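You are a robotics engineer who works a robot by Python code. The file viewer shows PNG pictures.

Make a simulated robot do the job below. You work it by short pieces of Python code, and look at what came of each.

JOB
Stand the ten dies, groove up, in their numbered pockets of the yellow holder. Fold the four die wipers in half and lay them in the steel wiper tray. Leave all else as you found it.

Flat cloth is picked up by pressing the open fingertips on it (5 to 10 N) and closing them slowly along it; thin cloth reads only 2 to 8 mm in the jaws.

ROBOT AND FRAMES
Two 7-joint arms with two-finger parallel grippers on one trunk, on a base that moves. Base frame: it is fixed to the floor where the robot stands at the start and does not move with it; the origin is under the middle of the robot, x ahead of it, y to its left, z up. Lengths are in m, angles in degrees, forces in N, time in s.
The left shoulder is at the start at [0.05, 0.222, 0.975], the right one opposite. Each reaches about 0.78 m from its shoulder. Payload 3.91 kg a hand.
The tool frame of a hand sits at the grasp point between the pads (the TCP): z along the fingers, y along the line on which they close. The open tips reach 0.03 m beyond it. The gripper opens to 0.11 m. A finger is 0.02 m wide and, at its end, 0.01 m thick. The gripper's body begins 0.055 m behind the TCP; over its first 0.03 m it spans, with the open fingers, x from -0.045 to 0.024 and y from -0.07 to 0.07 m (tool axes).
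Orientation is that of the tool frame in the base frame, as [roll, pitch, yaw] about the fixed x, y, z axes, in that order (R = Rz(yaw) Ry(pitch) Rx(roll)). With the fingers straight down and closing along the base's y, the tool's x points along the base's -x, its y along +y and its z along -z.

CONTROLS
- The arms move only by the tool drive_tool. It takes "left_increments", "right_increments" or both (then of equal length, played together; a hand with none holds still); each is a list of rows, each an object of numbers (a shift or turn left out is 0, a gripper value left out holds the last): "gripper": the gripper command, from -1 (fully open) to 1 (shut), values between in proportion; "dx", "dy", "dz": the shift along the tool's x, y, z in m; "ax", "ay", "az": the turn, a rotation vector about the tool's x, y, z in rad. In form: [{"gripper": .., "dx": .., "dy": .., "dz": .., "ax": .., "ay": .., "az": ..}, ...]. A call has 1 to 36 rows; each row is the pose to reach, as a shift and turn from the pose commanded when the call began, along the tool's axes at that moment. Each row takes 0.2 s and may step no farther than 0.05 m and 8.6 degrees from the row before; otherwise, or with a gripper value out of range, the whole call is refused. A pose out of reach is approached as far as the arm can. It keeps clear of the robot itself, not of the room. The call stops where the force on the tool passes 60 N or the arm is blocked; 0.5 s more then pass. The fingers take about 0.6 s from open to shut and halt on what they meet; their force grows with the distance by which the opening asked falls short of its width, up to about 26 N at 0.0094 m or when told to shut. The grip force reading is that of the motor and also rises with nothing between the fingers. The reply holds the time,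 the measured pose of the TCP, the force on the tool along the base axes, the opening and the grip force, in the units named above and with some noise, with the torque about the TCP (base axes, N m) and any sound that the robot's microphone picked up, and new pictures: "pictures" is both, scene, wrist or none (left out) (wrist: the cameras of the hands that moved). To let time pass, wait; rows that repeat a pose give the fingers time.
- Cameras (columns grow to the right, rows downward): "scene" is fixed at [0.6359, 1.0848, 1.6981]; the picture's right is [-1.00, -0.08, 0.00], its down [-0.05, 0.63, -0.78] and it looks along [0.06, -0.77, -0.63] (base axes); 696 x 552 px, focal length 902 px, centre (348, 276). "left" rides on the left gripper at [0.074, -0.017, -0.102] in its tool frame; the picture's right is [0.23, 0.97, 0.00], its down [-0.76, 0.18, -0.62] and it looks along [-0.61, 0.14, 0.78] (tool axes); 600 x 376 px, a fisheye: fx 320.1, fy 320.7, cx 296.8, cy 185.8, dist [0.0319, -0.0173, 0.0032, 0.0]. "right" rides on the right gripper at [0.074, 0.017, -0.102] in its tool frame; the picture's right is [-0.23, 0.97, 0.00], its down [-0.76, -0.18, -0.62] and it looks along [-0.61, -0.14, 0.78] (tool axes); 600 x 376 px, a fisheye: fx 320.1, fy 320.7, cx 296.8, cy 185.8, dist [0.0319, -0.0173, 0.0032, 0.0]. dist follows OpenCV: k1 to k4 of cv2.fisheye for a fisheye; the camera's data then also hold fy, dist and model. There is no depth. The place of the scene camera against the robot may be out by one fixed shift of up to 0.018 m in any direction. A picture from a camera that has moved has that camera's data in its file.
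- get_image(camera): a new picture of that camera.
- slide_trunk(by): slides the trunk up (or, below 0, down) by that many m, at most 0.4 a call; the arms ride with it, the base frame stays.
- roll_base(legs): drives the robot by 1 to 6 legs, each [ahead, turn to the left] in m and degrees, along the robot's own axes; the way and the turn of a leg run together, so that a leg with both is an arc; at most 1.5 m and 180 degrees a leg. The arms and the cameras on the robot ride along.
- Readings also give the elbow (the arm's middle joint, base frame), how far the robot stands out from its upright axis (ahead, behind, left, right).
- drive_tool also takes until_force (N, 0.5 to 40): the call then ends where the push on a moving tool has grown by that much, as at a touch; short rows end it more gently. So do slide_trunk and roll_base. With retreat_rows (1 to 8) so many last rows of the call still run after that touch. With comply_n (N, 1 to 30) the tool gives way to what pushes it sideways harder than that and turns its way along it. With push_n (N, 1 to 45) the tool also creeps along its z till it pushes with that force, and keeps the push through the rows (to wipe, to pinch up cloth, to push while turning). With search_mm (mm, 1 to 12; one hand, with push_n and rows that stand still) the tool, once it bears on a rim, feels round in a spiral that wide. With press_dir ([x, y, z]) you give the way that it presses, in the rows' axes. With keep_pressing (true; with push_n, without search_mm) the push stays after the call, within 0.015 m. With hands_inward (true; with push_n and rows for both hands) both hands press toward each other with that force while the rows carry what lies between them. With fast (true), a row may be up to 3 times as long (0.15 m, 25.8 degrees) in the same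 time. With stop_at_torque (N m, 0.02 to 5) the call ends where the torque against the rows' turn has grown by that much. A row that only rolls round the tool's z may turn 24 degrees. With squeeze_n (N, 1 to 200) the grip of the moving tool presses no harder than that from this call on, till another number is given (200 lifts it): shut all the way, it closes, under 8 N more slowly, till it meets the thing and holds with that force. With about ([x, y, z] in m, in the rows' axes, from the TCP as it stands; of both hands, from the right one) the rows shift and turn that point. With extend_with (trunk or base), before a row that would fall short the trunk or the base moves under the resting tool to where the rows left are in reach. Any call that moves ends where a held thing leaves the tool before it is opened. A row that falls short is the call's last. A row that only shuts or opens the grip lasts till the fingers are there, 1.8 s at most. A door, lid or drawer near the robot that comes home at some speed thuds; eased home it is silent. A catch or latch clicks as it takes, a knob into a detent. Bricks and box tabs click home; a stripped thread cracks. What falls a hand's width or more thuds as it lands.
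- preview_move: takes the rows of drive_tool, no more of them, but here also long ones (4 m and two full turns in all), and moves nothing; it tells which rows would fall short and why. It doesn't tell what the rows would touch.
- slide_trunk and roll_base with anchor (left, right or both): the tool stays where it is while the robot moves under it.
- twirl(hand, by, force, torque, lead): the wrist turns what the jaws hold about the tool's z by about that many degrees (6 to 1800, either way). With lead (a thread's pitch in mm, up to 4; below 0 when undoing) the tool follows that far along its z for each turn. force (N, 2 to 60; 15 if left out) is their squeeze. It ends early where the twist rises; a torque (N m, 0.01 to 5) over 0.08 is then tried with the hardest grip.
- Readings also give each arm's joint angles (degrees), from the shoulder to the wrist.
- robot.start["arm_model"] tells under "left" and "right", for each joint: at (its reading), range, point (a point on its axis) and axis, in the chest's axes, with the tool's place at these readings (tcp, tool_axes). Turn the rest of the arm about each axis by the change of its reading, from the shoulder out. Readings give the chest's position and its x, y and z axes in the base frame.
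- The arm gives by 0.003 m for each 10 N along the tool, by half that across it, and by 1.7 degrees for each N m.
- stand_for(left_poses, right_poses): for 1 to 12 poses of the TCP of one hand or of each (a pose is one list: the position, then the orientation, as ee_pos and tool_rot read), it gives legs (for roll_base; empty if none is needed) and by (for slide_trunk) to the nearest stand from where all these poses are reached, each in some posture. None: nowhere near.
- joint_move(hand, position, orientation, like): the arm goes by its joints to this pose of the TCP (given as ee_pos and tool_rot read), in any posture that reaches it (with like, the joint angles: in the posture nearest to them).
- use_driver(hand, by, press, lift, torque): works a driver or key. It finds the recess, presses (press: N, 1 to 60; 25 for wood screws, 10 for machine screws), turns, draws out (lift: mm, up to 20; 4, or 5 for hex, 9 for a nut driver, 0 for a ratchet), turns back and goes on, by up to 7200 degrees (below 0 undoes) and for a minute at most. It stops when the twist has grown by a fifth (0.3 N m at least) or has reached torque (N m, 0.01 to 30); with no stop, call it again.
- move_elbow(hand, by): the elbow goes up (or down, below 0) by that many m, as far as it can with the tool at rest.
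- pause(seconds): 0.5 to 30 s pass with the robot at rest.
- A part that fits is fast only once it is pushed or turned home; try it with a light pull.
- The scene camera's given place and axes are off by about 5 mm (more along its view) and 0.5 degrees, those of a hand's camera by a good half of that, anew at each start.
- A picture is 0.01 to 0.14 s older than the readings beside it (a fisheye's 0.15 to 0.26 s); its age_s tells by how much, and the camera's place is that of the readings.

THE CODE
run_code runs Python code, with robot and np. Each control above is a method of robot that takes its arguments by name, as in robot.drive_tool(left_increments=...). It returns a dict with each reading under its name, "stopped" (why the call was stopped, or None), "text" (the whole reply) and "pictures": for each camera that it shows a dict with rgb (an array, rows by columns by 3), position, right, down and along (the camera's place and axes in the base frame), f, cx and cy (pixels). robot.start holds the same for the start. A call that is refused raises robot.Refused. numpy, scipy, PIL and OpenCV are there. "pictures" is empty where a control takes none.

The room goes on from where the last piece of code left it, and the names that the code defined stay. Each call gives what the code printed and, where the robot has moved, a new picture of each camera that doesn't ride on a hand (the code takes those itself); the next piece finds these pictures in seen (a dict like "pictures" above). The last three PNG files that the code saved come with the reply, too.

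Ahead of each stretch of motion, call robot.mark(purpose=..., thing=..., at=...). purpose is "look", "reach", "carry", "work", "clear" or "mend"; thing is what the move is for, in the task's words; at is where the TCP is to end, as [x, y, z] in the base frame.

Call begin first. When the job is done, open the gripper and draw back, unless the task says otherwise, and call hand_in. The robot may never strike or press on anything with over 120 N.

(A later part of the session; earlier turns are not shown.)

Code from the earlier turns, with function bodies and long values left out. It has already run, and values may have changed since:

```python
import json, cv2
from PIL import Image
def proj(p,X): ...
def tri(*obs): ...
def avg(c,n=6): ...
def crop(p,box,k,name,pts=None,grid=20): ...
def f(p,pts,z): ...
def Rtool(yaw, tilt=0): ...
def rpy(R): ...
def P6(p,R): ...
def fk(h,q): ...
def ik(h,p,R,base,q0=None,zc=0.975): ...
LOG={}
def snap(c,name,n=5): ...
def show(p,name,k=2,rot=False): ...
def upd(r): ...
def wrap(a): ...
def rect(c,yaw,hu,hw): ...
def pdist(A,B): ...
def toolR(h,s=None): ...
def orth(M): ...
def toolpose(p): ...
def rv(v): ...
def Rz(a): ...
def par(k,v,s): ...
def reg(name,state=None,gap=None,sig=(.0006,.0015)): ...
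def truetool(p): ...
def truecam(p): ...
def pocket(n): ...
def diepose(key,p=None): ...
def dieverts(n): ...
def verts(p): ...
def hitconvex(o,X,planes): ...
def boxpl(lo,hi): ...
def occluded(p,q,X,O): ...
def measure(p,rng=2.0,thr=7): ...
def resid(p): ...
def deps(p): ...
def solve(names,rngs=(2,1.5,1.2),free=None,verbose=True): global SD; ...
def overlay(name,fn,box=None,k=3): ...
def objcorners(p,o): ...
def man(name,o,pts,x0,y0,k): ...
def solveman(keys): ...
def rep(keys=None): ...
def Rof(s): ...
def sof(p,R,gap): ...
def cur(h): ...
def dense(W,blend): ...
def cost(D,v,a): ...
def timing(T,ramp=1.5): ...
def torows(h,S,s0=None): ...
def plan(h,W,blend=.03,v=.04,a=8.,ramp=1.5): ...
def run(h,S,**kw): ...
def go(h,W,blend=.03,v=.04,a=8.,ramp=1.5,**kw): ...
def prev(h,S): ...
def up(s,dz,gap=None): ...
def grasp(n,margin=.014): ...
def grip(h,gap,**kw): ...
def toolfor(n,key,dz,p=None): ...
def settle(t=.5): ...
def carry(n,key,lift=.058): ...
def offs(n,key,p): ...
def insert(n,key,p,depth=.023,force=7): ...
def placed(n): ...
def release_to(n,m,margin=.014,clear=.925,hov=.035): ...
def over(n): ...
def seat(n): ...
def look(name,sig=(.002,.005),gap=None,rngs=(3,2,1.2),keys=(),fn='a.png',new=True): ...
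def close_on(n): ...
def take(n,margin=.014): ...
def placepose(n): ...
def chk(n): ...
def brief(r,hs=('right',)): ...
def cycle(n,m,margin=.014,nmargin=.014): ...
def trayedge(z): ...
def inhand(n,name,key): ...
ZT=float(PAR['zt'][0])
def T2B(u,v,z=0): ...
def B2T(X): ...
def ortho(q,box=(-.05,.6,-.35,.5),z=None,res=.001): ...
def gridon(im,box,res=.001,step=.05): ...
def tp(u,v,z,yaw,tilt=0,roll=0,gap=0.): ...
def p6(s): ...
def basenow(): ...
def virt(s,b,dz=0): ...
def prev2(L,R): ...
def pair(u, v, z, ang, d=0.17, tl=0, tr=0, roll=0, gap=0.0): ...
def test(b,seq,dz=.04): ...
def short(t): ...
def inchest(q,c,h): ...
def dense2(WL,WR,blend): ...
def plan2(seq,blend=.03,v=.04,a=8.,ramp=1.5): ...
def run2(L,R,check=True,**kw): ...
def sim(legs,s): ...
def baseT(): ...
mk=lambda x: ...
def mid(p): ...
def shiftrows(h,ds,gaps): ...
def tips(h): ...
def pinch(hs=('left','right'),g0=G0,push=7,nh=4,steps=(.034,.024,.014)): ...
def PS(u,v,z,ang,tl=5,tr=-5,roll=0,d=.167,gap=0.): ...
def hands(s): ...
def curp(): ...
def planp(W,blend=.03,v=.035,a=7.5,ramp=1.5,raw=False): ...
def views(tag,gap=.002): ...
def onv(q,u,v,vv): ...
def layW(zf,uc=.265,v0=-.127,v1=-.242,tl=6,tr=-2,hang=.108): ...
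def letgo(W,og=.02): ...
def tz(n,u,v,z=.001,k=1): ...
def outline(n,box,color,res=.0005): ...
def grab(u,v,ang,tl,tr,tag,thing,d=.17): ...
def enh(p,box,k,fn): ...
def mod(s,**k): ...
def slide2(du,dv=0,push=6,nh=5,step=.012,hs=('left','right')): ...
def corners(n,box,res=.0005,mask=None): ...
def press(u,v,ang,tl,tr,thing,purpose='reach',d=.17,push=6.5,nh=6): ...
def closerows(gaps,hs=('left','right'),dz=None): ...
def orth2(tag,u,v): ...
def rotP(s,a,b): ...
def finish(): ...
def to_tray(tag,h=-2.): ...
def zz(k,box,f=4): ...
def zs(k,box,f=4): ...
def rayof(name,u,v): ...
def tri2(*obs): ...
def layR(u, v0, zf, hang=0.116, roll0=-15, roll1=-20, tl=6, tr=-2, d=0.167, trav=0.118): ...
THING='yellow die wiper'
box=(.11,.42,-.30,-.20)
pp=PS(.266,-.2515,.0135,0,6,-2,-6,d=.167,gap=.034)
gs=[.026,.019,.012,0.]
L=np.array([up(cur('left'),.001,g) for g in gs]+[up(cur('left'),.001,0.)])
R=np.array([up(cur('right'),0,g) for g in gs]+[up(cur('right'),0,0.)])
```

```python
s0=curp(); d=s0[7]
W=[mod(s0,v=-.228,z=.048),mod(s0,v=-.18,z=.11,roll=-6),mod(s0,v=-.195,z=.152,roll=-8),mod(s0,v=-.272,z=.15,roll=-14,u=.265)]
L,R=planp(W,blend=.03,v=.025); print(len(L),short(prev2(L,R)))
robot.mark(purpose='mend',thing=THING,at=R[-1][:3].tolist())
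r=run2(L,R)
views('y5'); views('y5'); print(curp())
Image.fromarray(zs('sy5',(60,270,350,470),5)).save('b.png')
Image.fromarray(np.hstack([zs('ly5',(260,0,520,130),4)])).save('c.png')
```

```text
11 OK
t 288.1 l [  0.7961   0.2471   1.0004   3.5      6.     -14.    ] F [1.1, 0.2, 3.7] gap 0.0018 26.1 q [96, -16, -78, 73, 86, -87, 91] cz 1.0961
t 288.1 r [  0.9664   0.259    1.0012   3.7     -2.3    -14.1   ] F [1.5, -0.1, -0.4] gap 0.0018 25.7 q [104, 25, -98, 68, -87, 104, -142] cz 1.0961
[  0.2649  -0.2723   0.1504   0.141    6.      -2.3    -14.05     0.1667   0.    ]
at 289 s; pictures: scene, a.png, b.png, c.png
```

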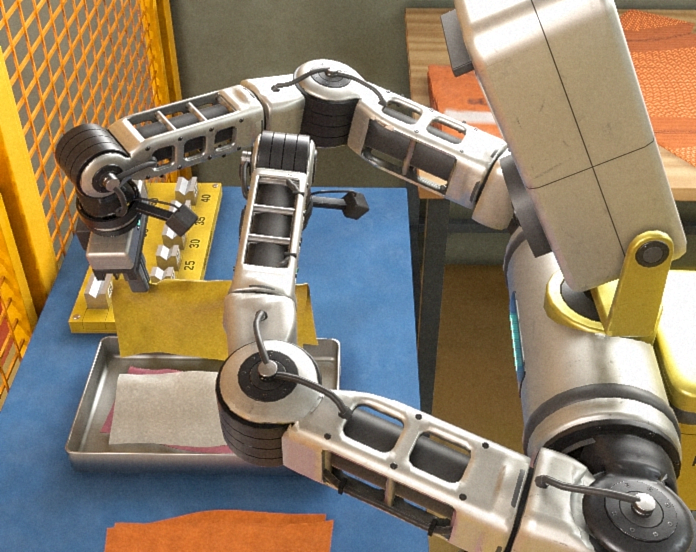

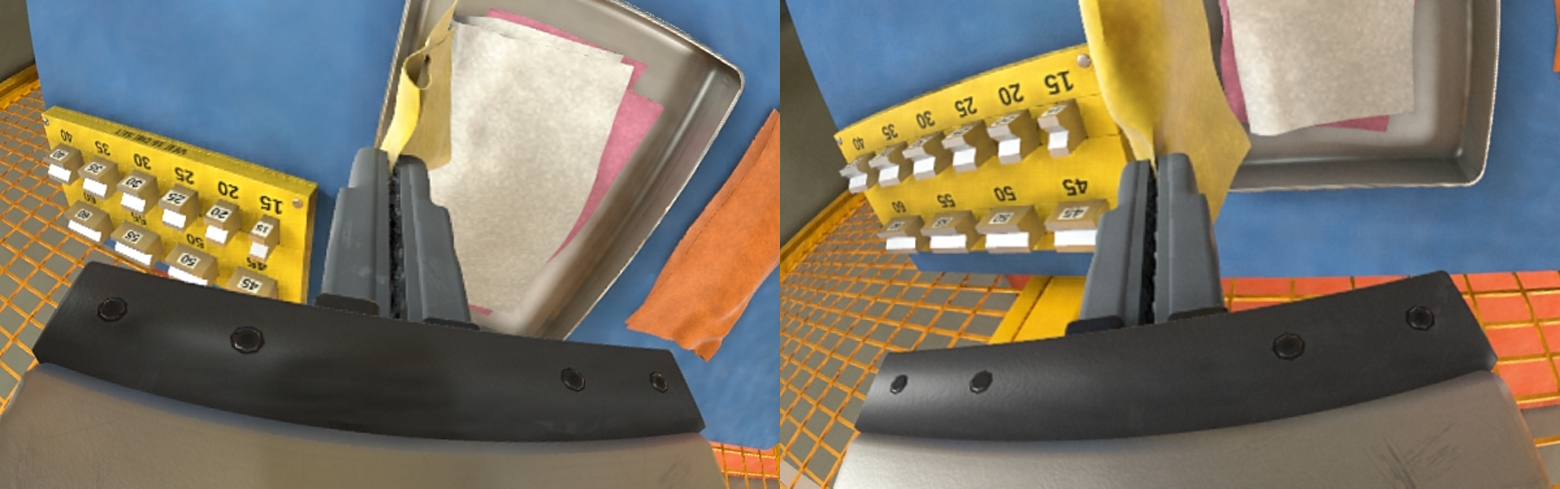

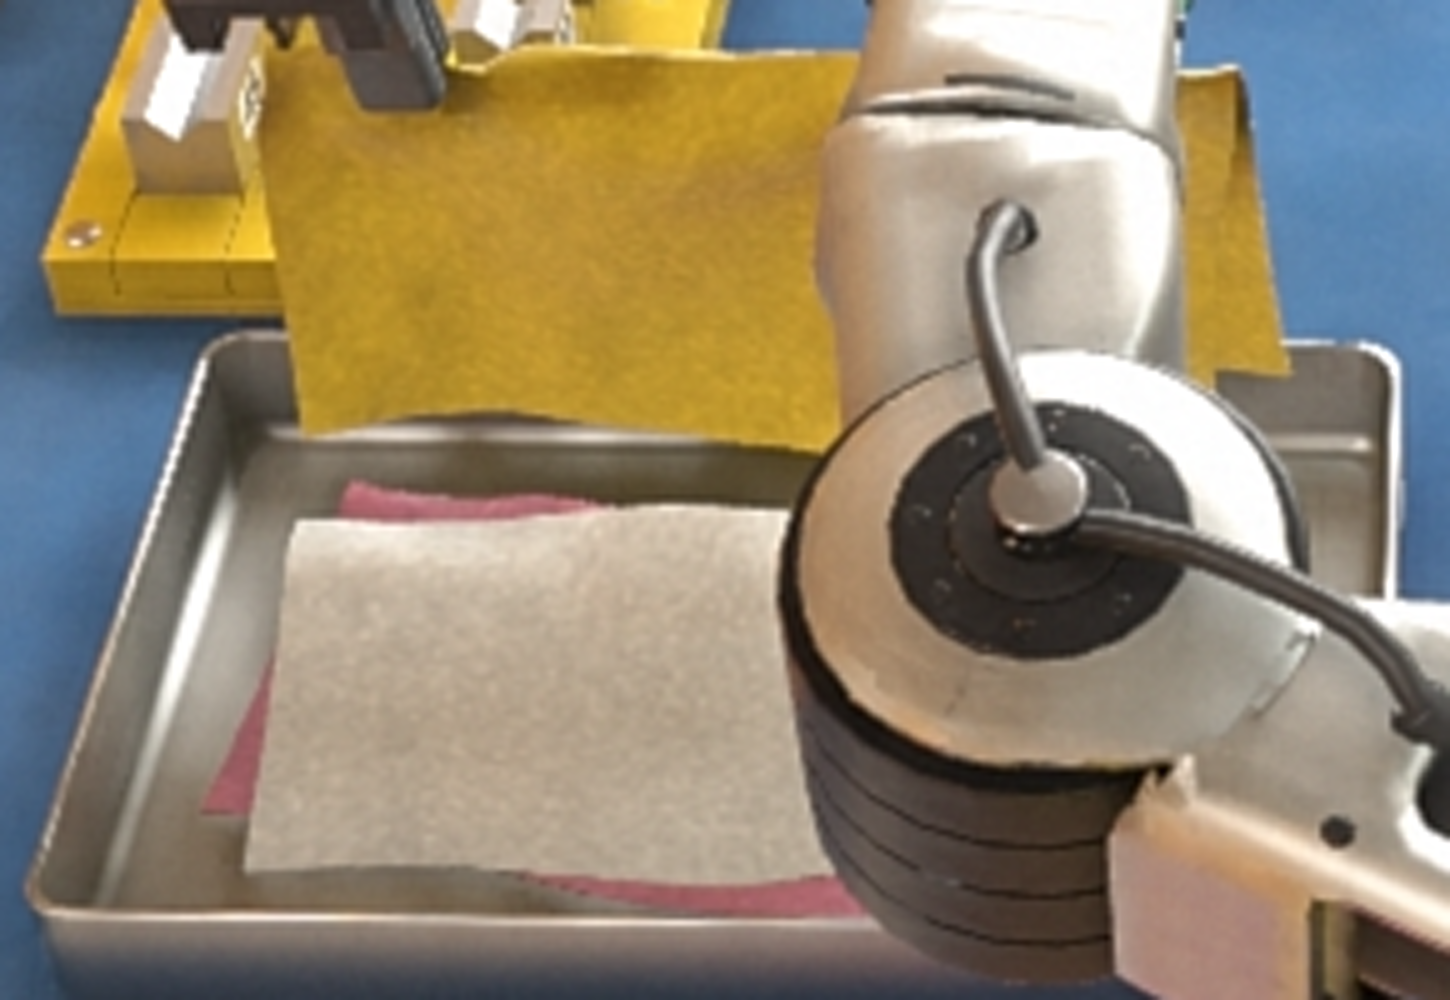

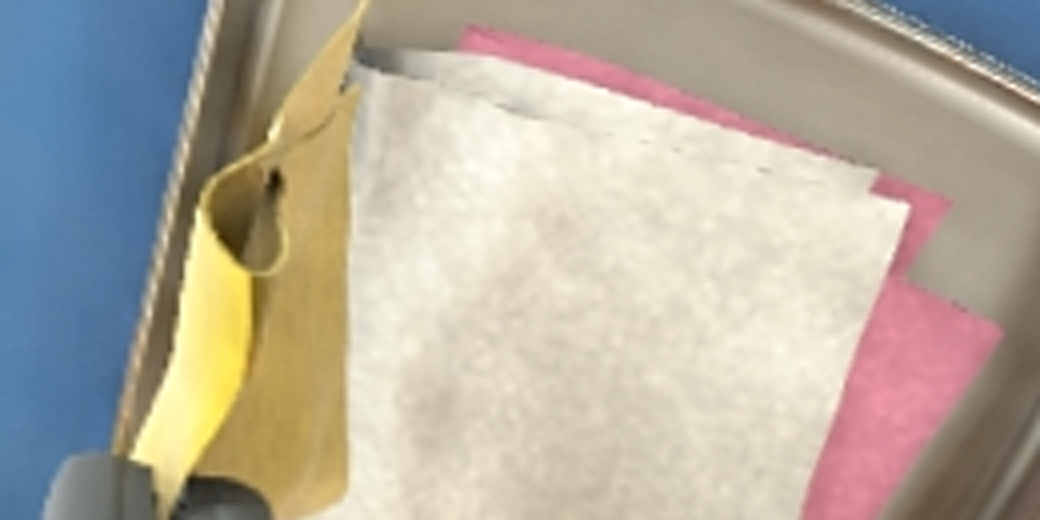

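```python
d=curp()[7]
for roll1 in (-20,-15,-10):
    W=layR(.262,-.271,.008,roll0=-14,roll1=roll1,d=d)
    L,R=planp(W,blend=.03,v=.018); t=short(prev2(L,R)); print(roll1,len(L),t[:200])
    if t=='OK': break
robot.mark(purpose='mend',thing=THING,at=R[-1][:3].tolist())
r=run2(L,R)
views('y6'); views('y6'); print(curp())
box=(.10,.42,-.30,-.09)
Image.fromarray(np.hstack([gridon(ortho(truecam(LOG[c+'y6']),box,z=ZT+.010,res=.0004)[0],box,res=.0004) for c in'lrs'])).save('c.png')
```

```text
-20 13 OK
t 291.6 l [  0.7852   0.3699   0.8627   4.       5.9    -19.8   ] F [-0.7, -0.6, 2.4] gap 0.0018 26.0 q [81, 13, -91, 106, 72, -71, 97] cz 1.0939
t 291.6 r [  0.9558   0.381    0.8623   3.8     -1.8    -20.    ] F [2.4, -1.5, 0.7] gap 0.0018 25.5 q [91, 4, -104, 58, -93, 95, -130] cz 1.0939
[  0.2625  -0.1523   0.0129  -0.165    5.9     -1.8    -19.9      0.1673   0.    ]
at 292 s; pictures: scene, a.png, b.png, c.png
```

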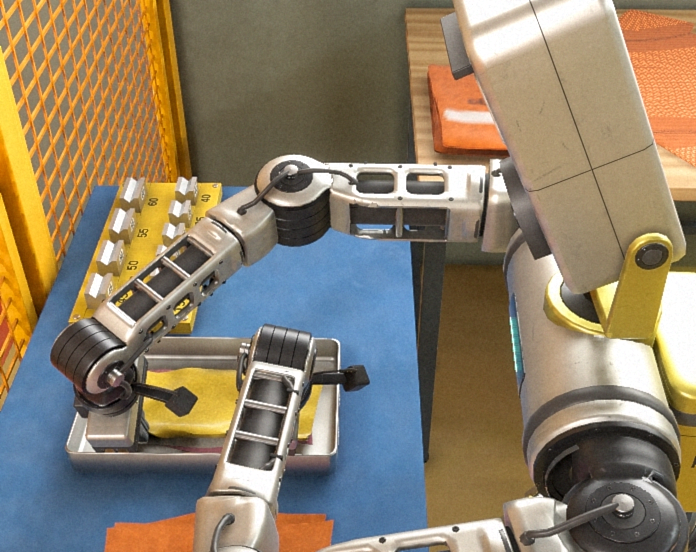

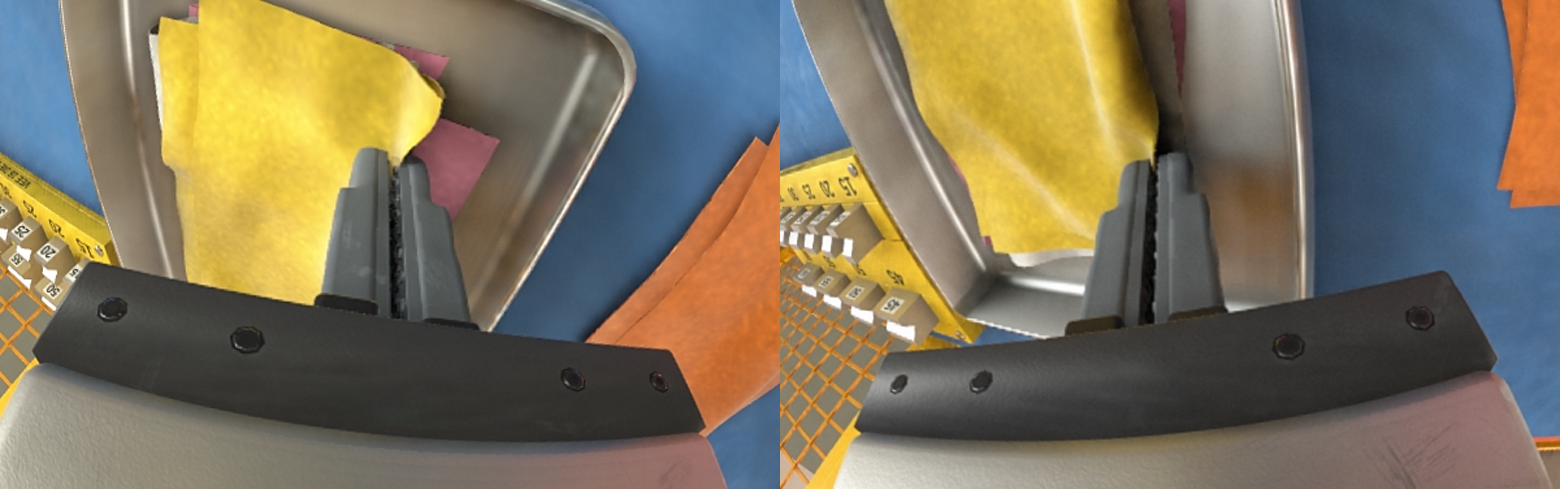

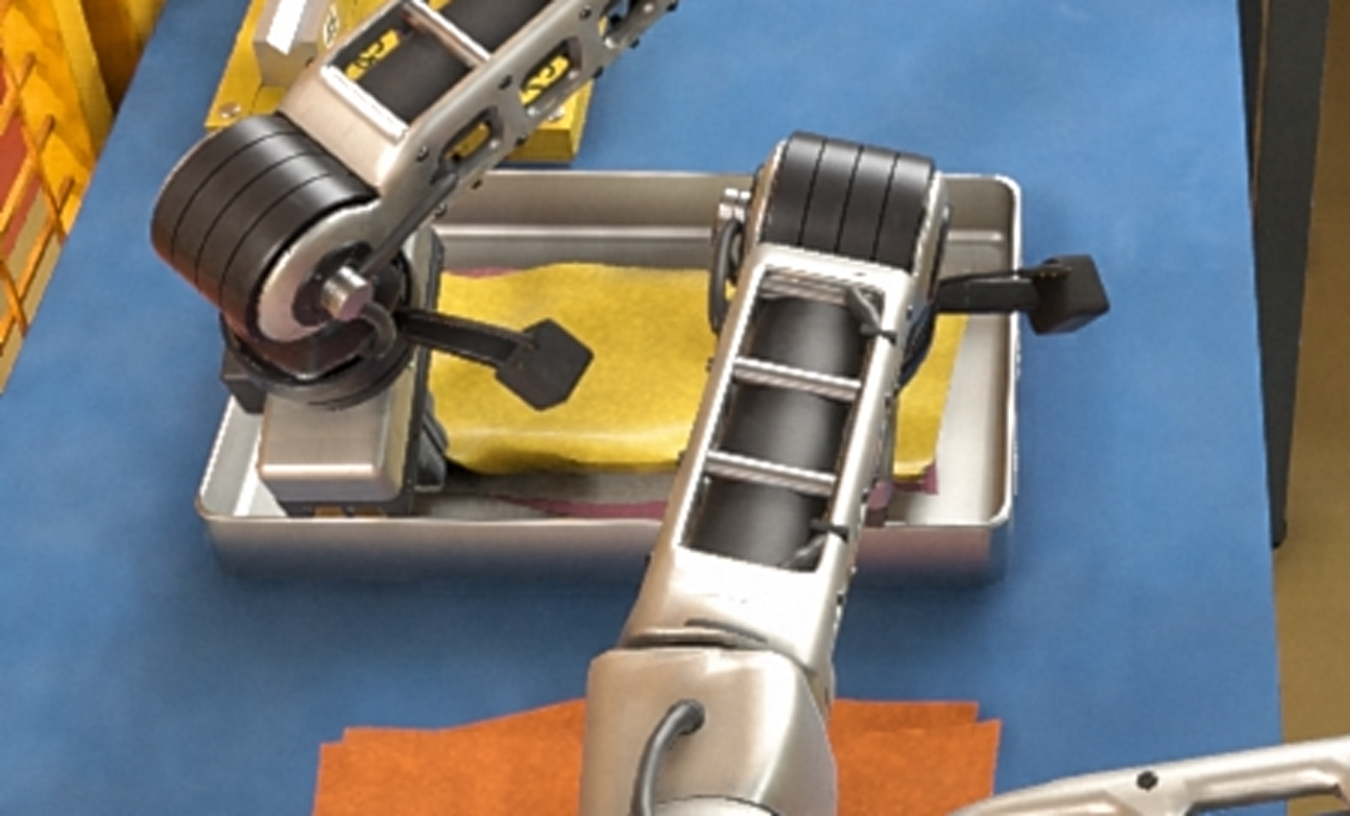

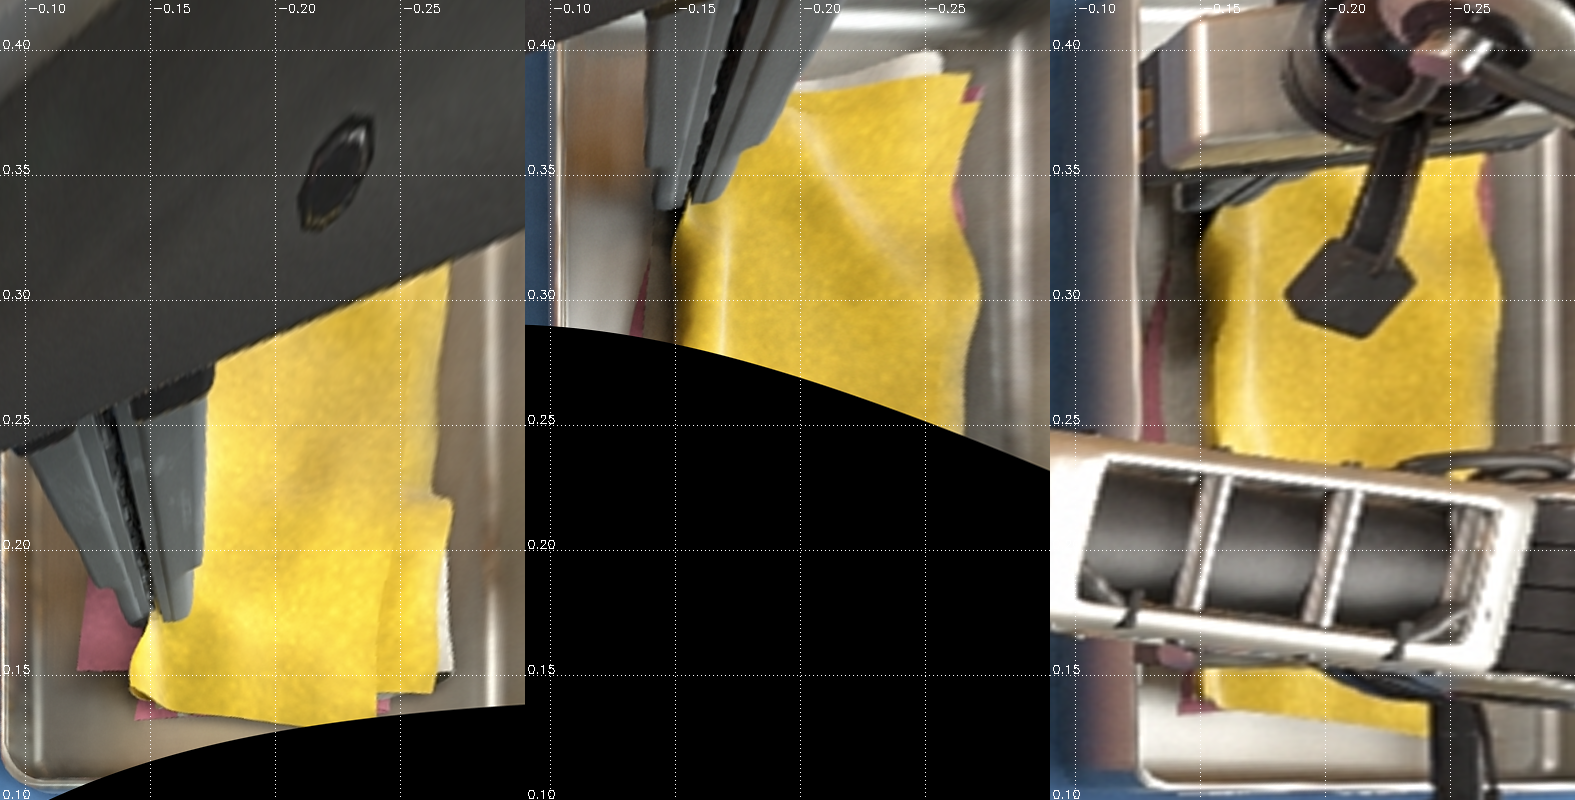

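```python
def zz2(k,box,f=5):
    im=LOG[k]['rgb'][box[1]:box[3],box[0]:box[2]]
    im=cv2.resize(im,None,fx=f,fy=f,interpolation=cv2.INTER_CUBIC).astype(float)
    g=im[...,1]; lo,hi=np.percentile(g,25),np.percentile(g,99.5)
    return np.clip((im-lo*.9)/(hi-lo*.9)*255,0,255).astype(np.uint8)
acc={}
for c in('left','right','scene'):
    ims=[]
    for i in range(5): snap(c,'tmpacc'); ims.append(LOG['tmpacc']['rgb'].astype(float))
    LOG[c[0]+'y6']['rgb']=np.mean(ims,0).astype(np.uint8)
Image.fromarray(np.hstack([zz2('ly6',(100,0,240,230),5),zz2('ry6',(60,0,220,230),5)])).save('a.png')
Image.fromarray(zs('sy6',(130,350,340,450),6)).save('b.png')
print(tz('ly6',161/1.3,17/1.3,z=.012),tz('ly6',199/1.3,0,z=.014))
```

```text
[ 0.1424 -0.2598] [ 0.1322 -0.2363]
at 292 s; pictures: a.png, b.png
```

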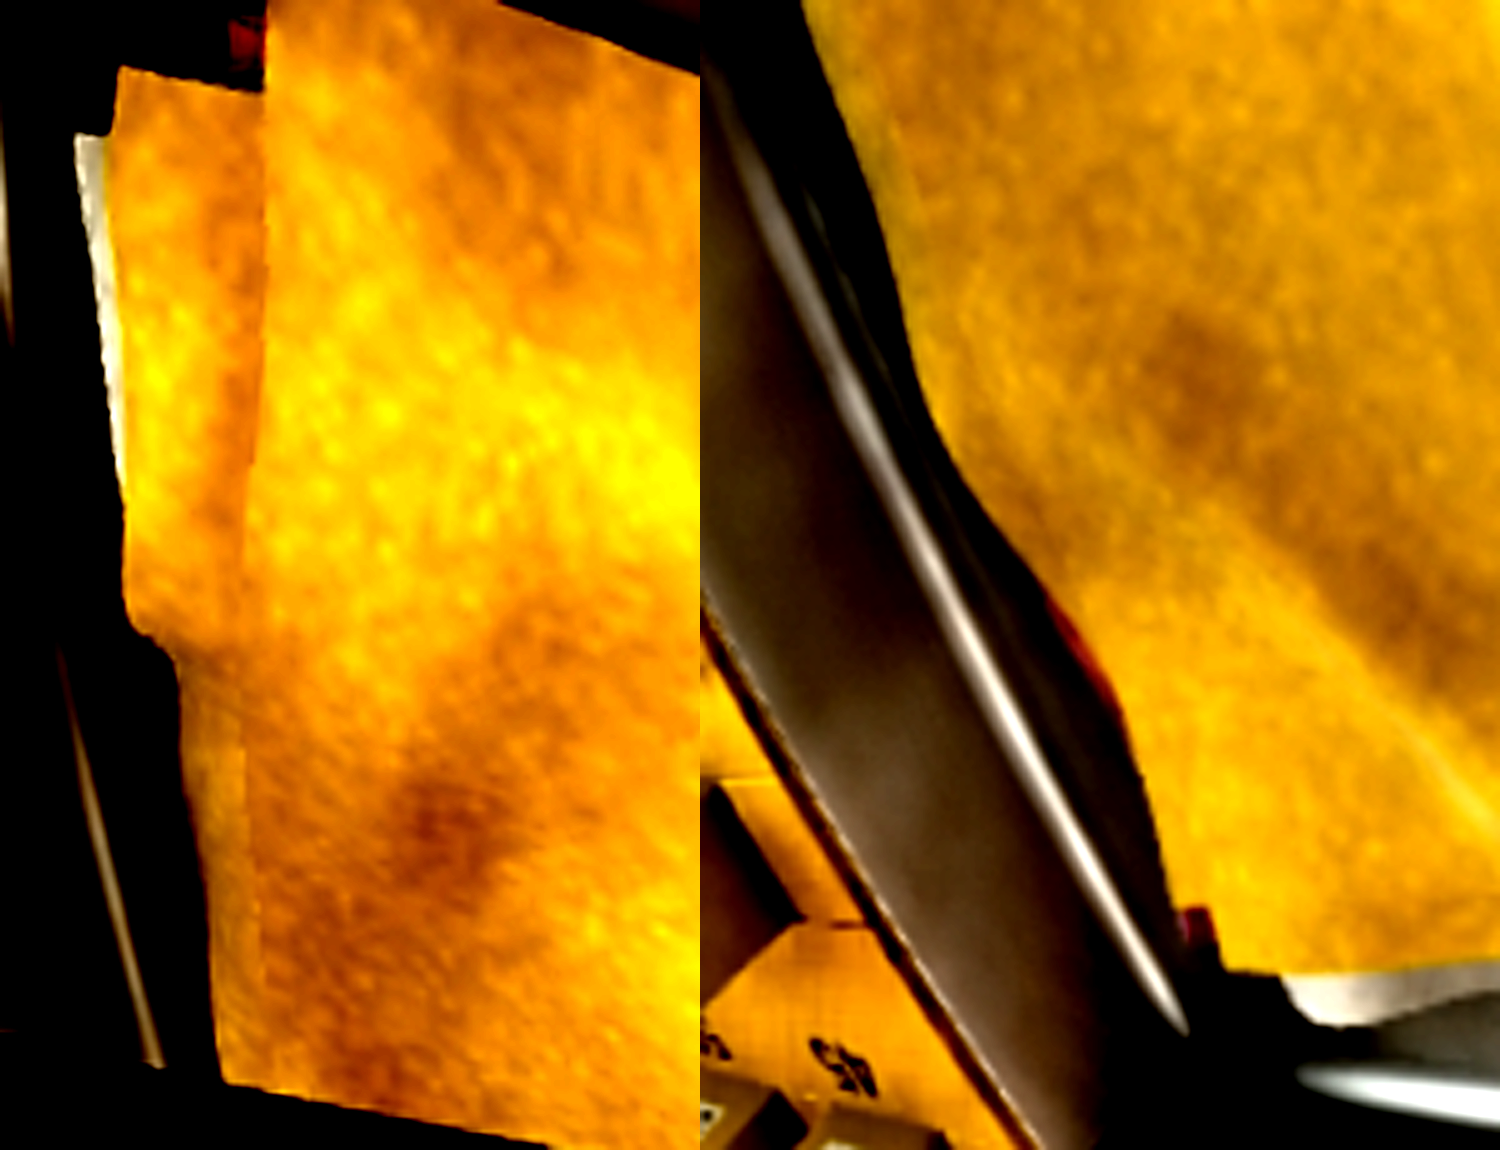

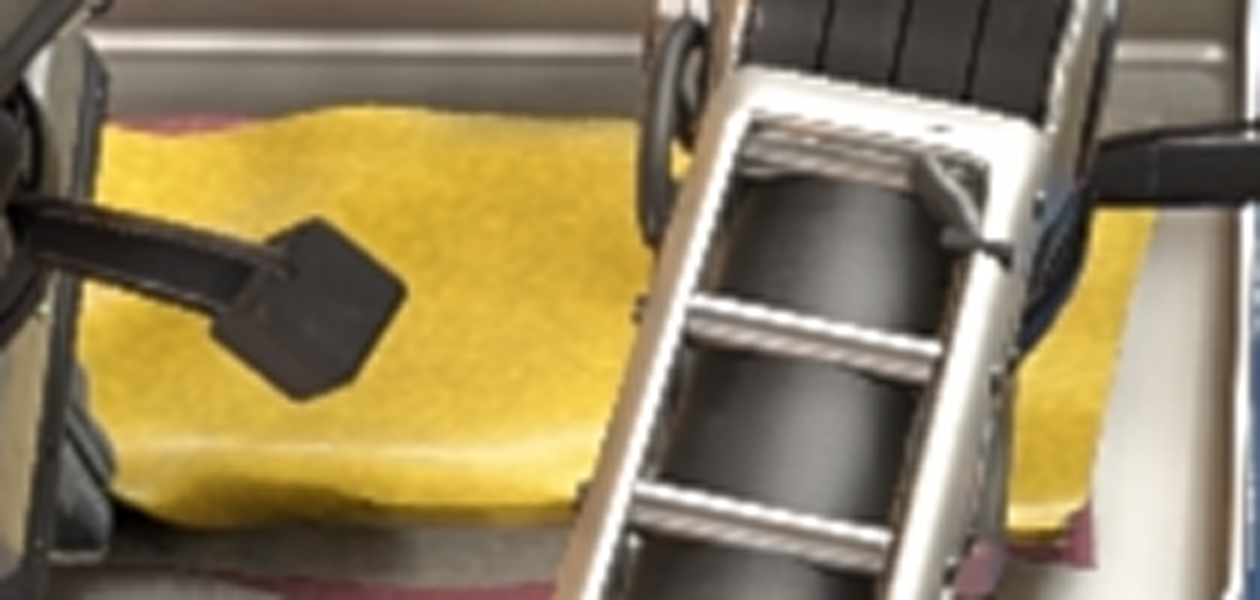

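```python
s0=curp()
robot.mark(purpose='clear',thing=THING,at=hands(mod(s0,z=.06,v=s0[1]+.014))[1][:3].tolist())
r=run2(*[np.array([up(cur(h),.002,.016)]*2) for h in('left','right')],check=False)
s0=curp()
THING='orange die wiper'
hv=PS(.229,.050,.07,0,6,-2,-2,d=.166,gap=.036)
L,R=planp([mod(s0,z=.07,v=s0[1]+.016,roll=-16,gap=.018),PS(.24,-.04,.09,0,6,-2,-6,.166,.03),hv],blend=.025,v=.03); print(len(L))
robot.mark(purpose='reach',thing=THING,at=R[-1][:3].tolist())
r=run2(L,R)
views('o13',gap=.036); views('o13',gap=.036); print(curp())
Image.fromarray(np.hstack([zs('lo13',(220,0,420,200),4),zs('ro13',(200,0,400,200),4)])).save('c.png')
```

```text
t 292.2 l [  0.7851   0.3699   0.8643   4.       6.4    -19.7   ] F [-0.2, 0.5, 2.2] gap 0.016 0.0 q [81, 13, -91, 107, 72, -71, 98] cz 1.0939
t 292.2 r [  0.9557   0.381    0.8643   3.8     -1.8    -20.    ] F [1.9, -2.1, 0.6] gap 0.0158 0.0 q [91, 4, -104, 58, -93, 96, -130] cz 1.0939
10
t 295.0 l [ 0.7398  0.5608  0.9213  3.6     6.     -2.4   ] F [0.3, -1.4, 1.2] gap 0.0368 0.2 q [88, 41, -86, 132, 85, -91, 94] cz 1.1017
t 295.0 r [ 0.9085  0.5714  0.9217  3.9    -2.2    -2.1   ] F [-0.6, -2.0, -0.2] gap 0.0352 0.0 q [92, -18, -93, 40, -85, 92, -125] cz 1.1017
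[ 0.229   0.0498  0.0702 -0.2041  6.     -2.2    -2.25    0.1649  0.036 ]
at 295 s; pictures: scene, a.png, b.png, c.png
```

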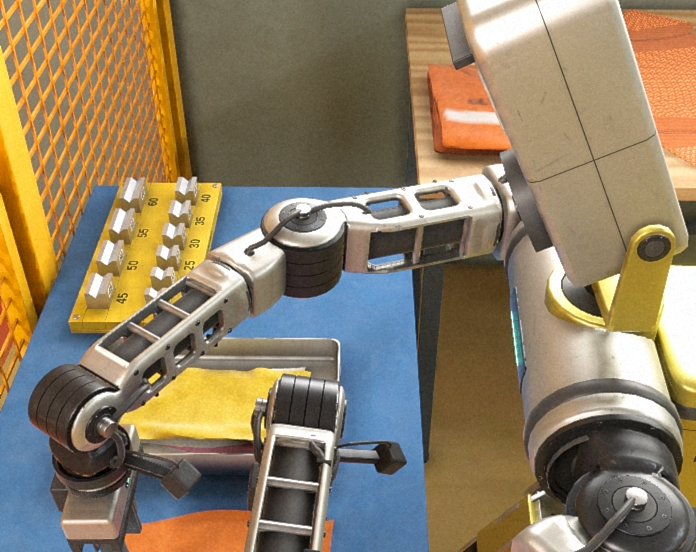

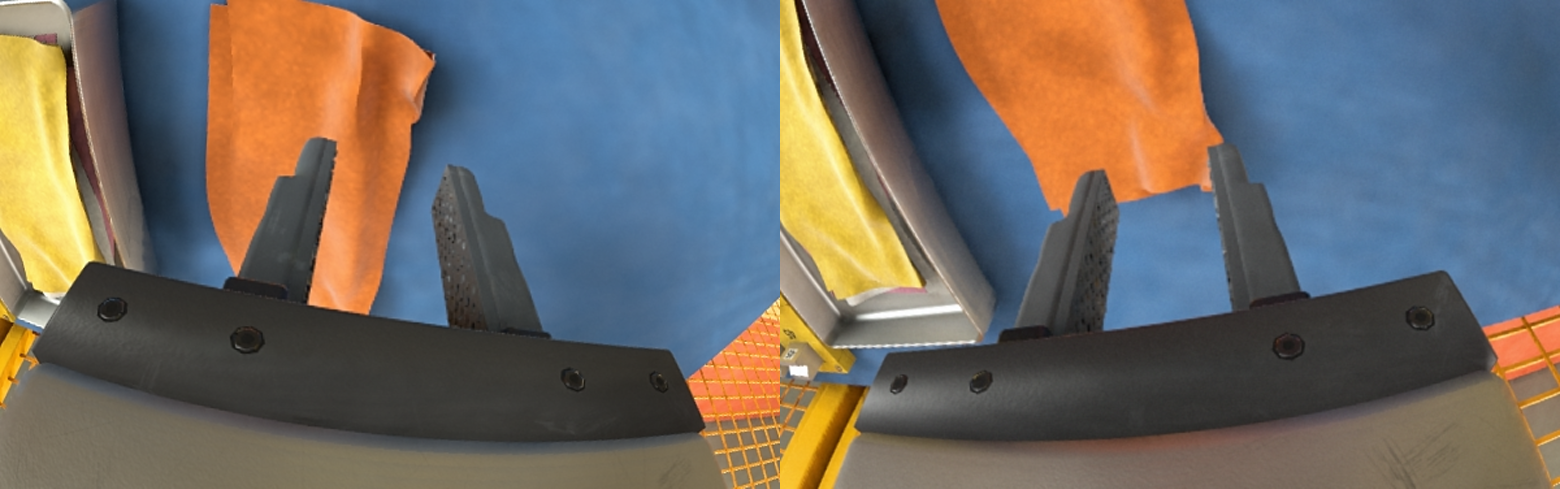

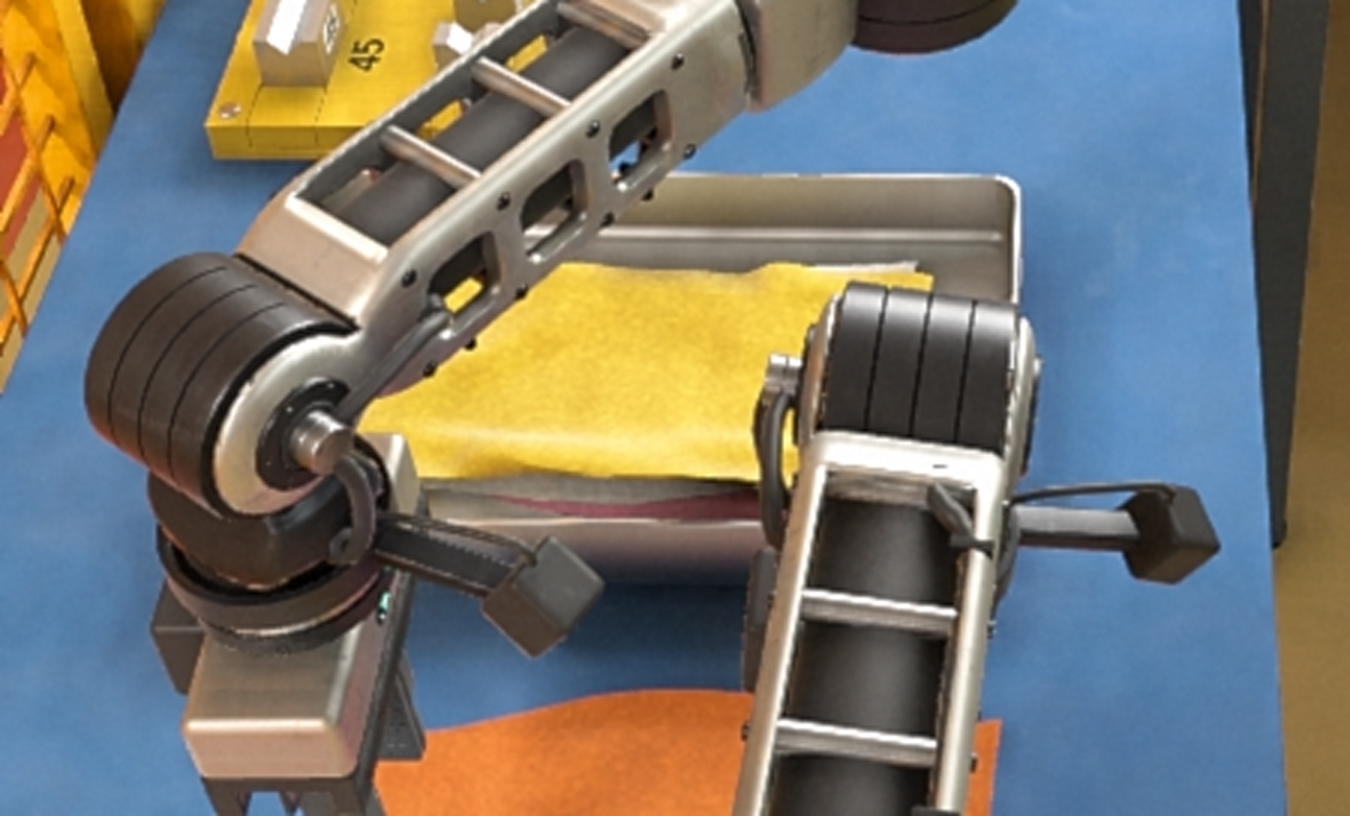

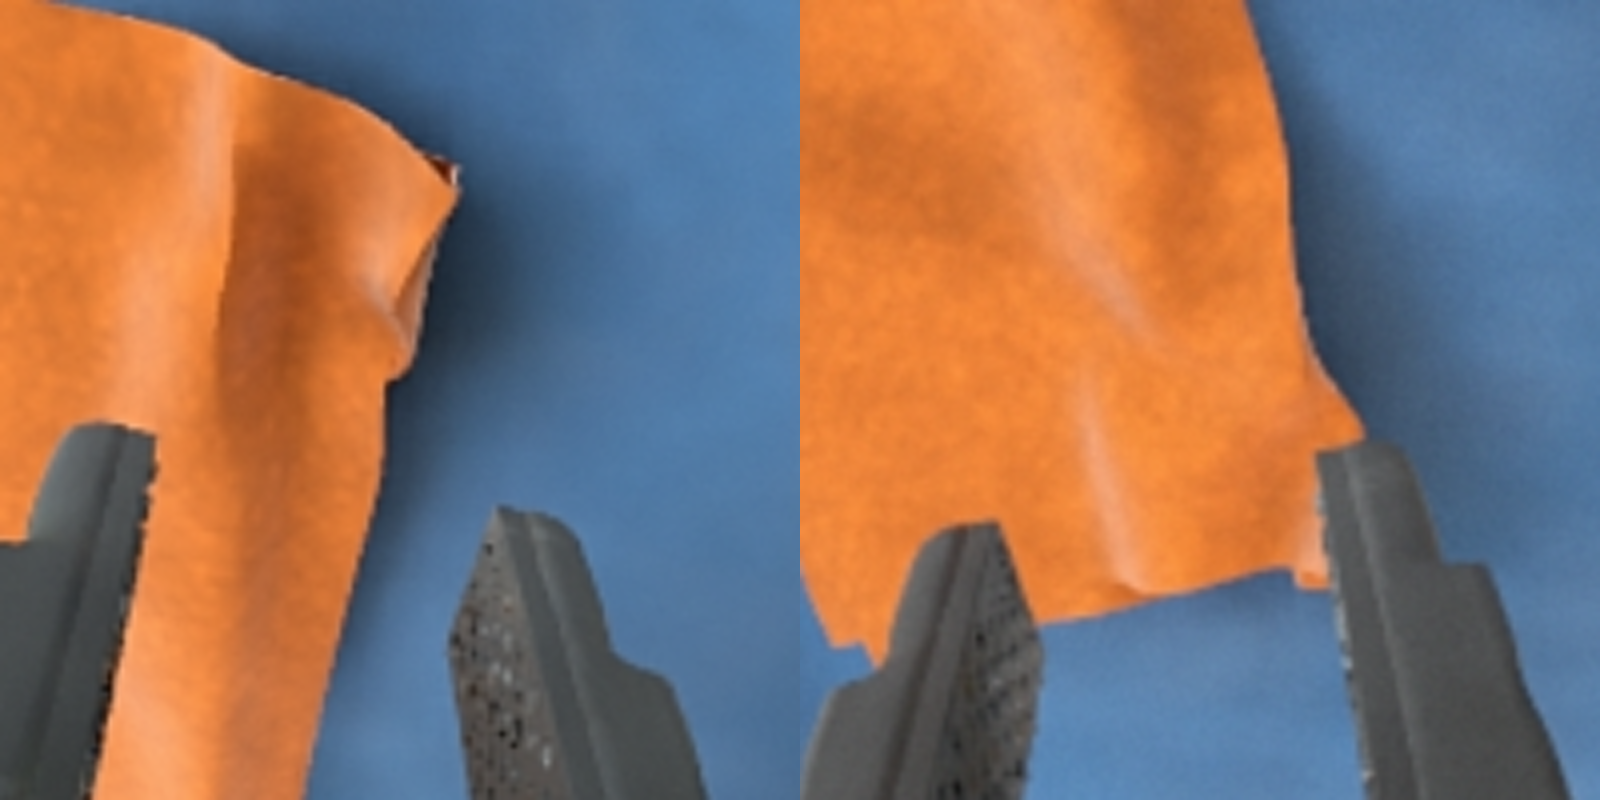

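```python
box=(.09,.38,-.06,.09)
rows=[]
for z in (.002,.018):
    rows.append(np.hstack([gridon(ortho(truecam(LOG[c]),box,z=ZT+z,res=.0005)[0],box,res=.0005) for c in('lo13','ro13','ly5','ly2','ly6')]))
Image.fromarray(np.vstack(rows)).save('c.png')
Image.fromarray(np.hstack([zs('ly5',(470,70,600,290),4),zs('ly2',(470,80,600,300),4),zs('ly6',(440,90,600,310),4)])).save('a.png')
```

```text
at 295 s; pictures: c.png, a.png
```

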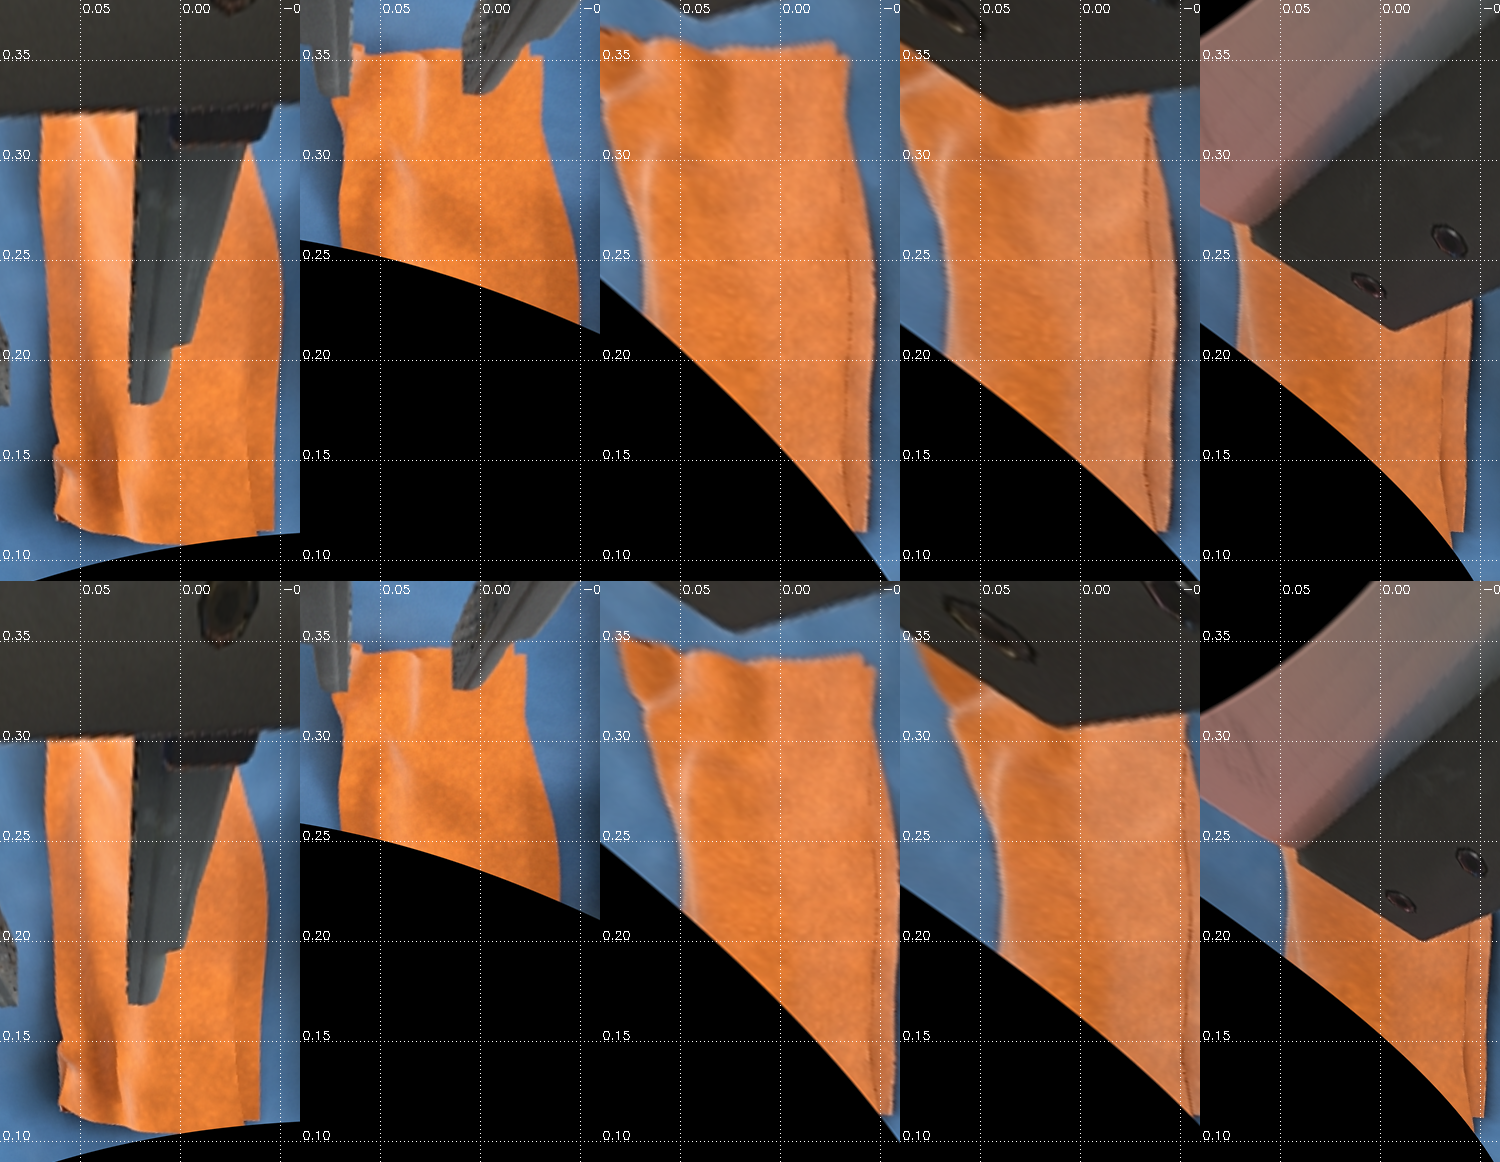

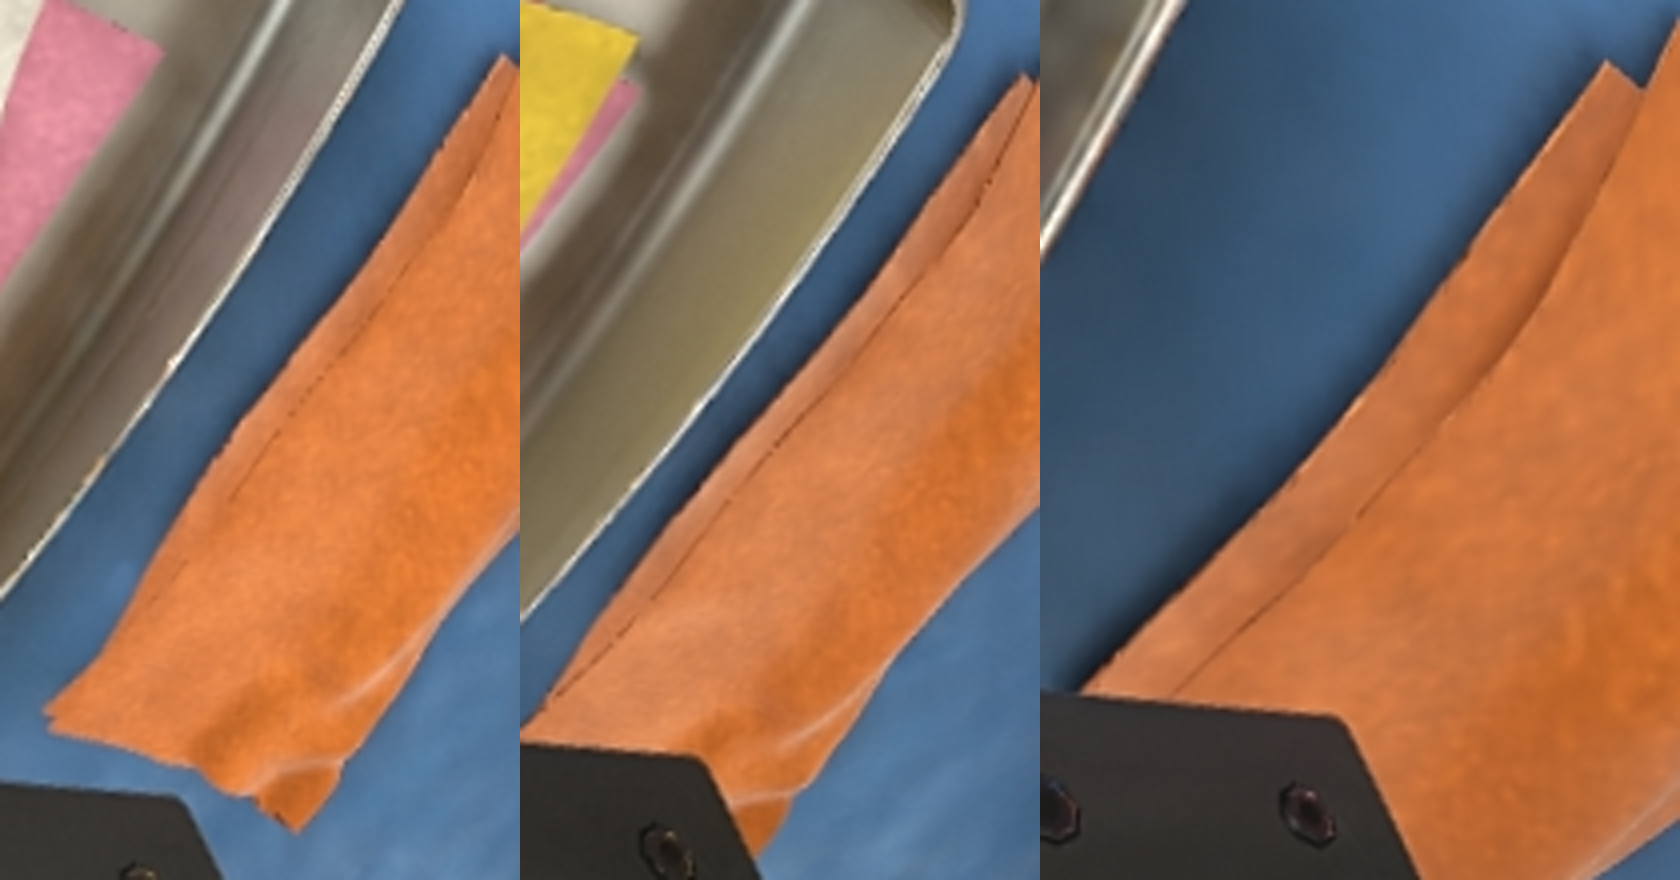

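```python
pp=PS(.229,.0565,.003,1.7,6,-2,0,d=.167,gap=.034)
L,R=planp([mod(pp,z=.035),pp],blend=.015,v=.02); t=short(prev2(L,R)); print(len(L),t)
robot.mark(purpose='reach',thing=THING,at=R[-1][:3].tolist())
r=run2(L,R)
views('o14',gap=.034); views('o14',gap=.034); print(curp(),tips('left'),tips('right'))
Image.fromarray(np.hstack([zs('lo14',(200,20,400,220),4),zs('ro14',(180,20,380,220),4)])).save('c.png')
```

```text
5 OK
t 296.7 l [0.7384 0.5638 0.8535 5.6    5.9    0.2   ] F [-0.3, 0.3, 2.2] gap 0.0338 0.1 q [81, 40, -94, 131, 72, -88, 96] cz 1.1017
t 296.7 r [ 0.909   0.5803  0.8544  5.5    -1.9     0.2   ] F [0.0, 0.3, 0.6] gap 0.034 0.1 q [85, -19, -96, 37, -88, 85, -128] cz 1.1017
[ 0.229   0.057   0.0027  1.6731  5.9    -1.9     0.2     0.1675  0.034 ] [0.1453 0.0546 0.0023] [0.3127 0.0594 0.003 ]
at 297 s; pictures: scene, a.png, b.png, c.png
```

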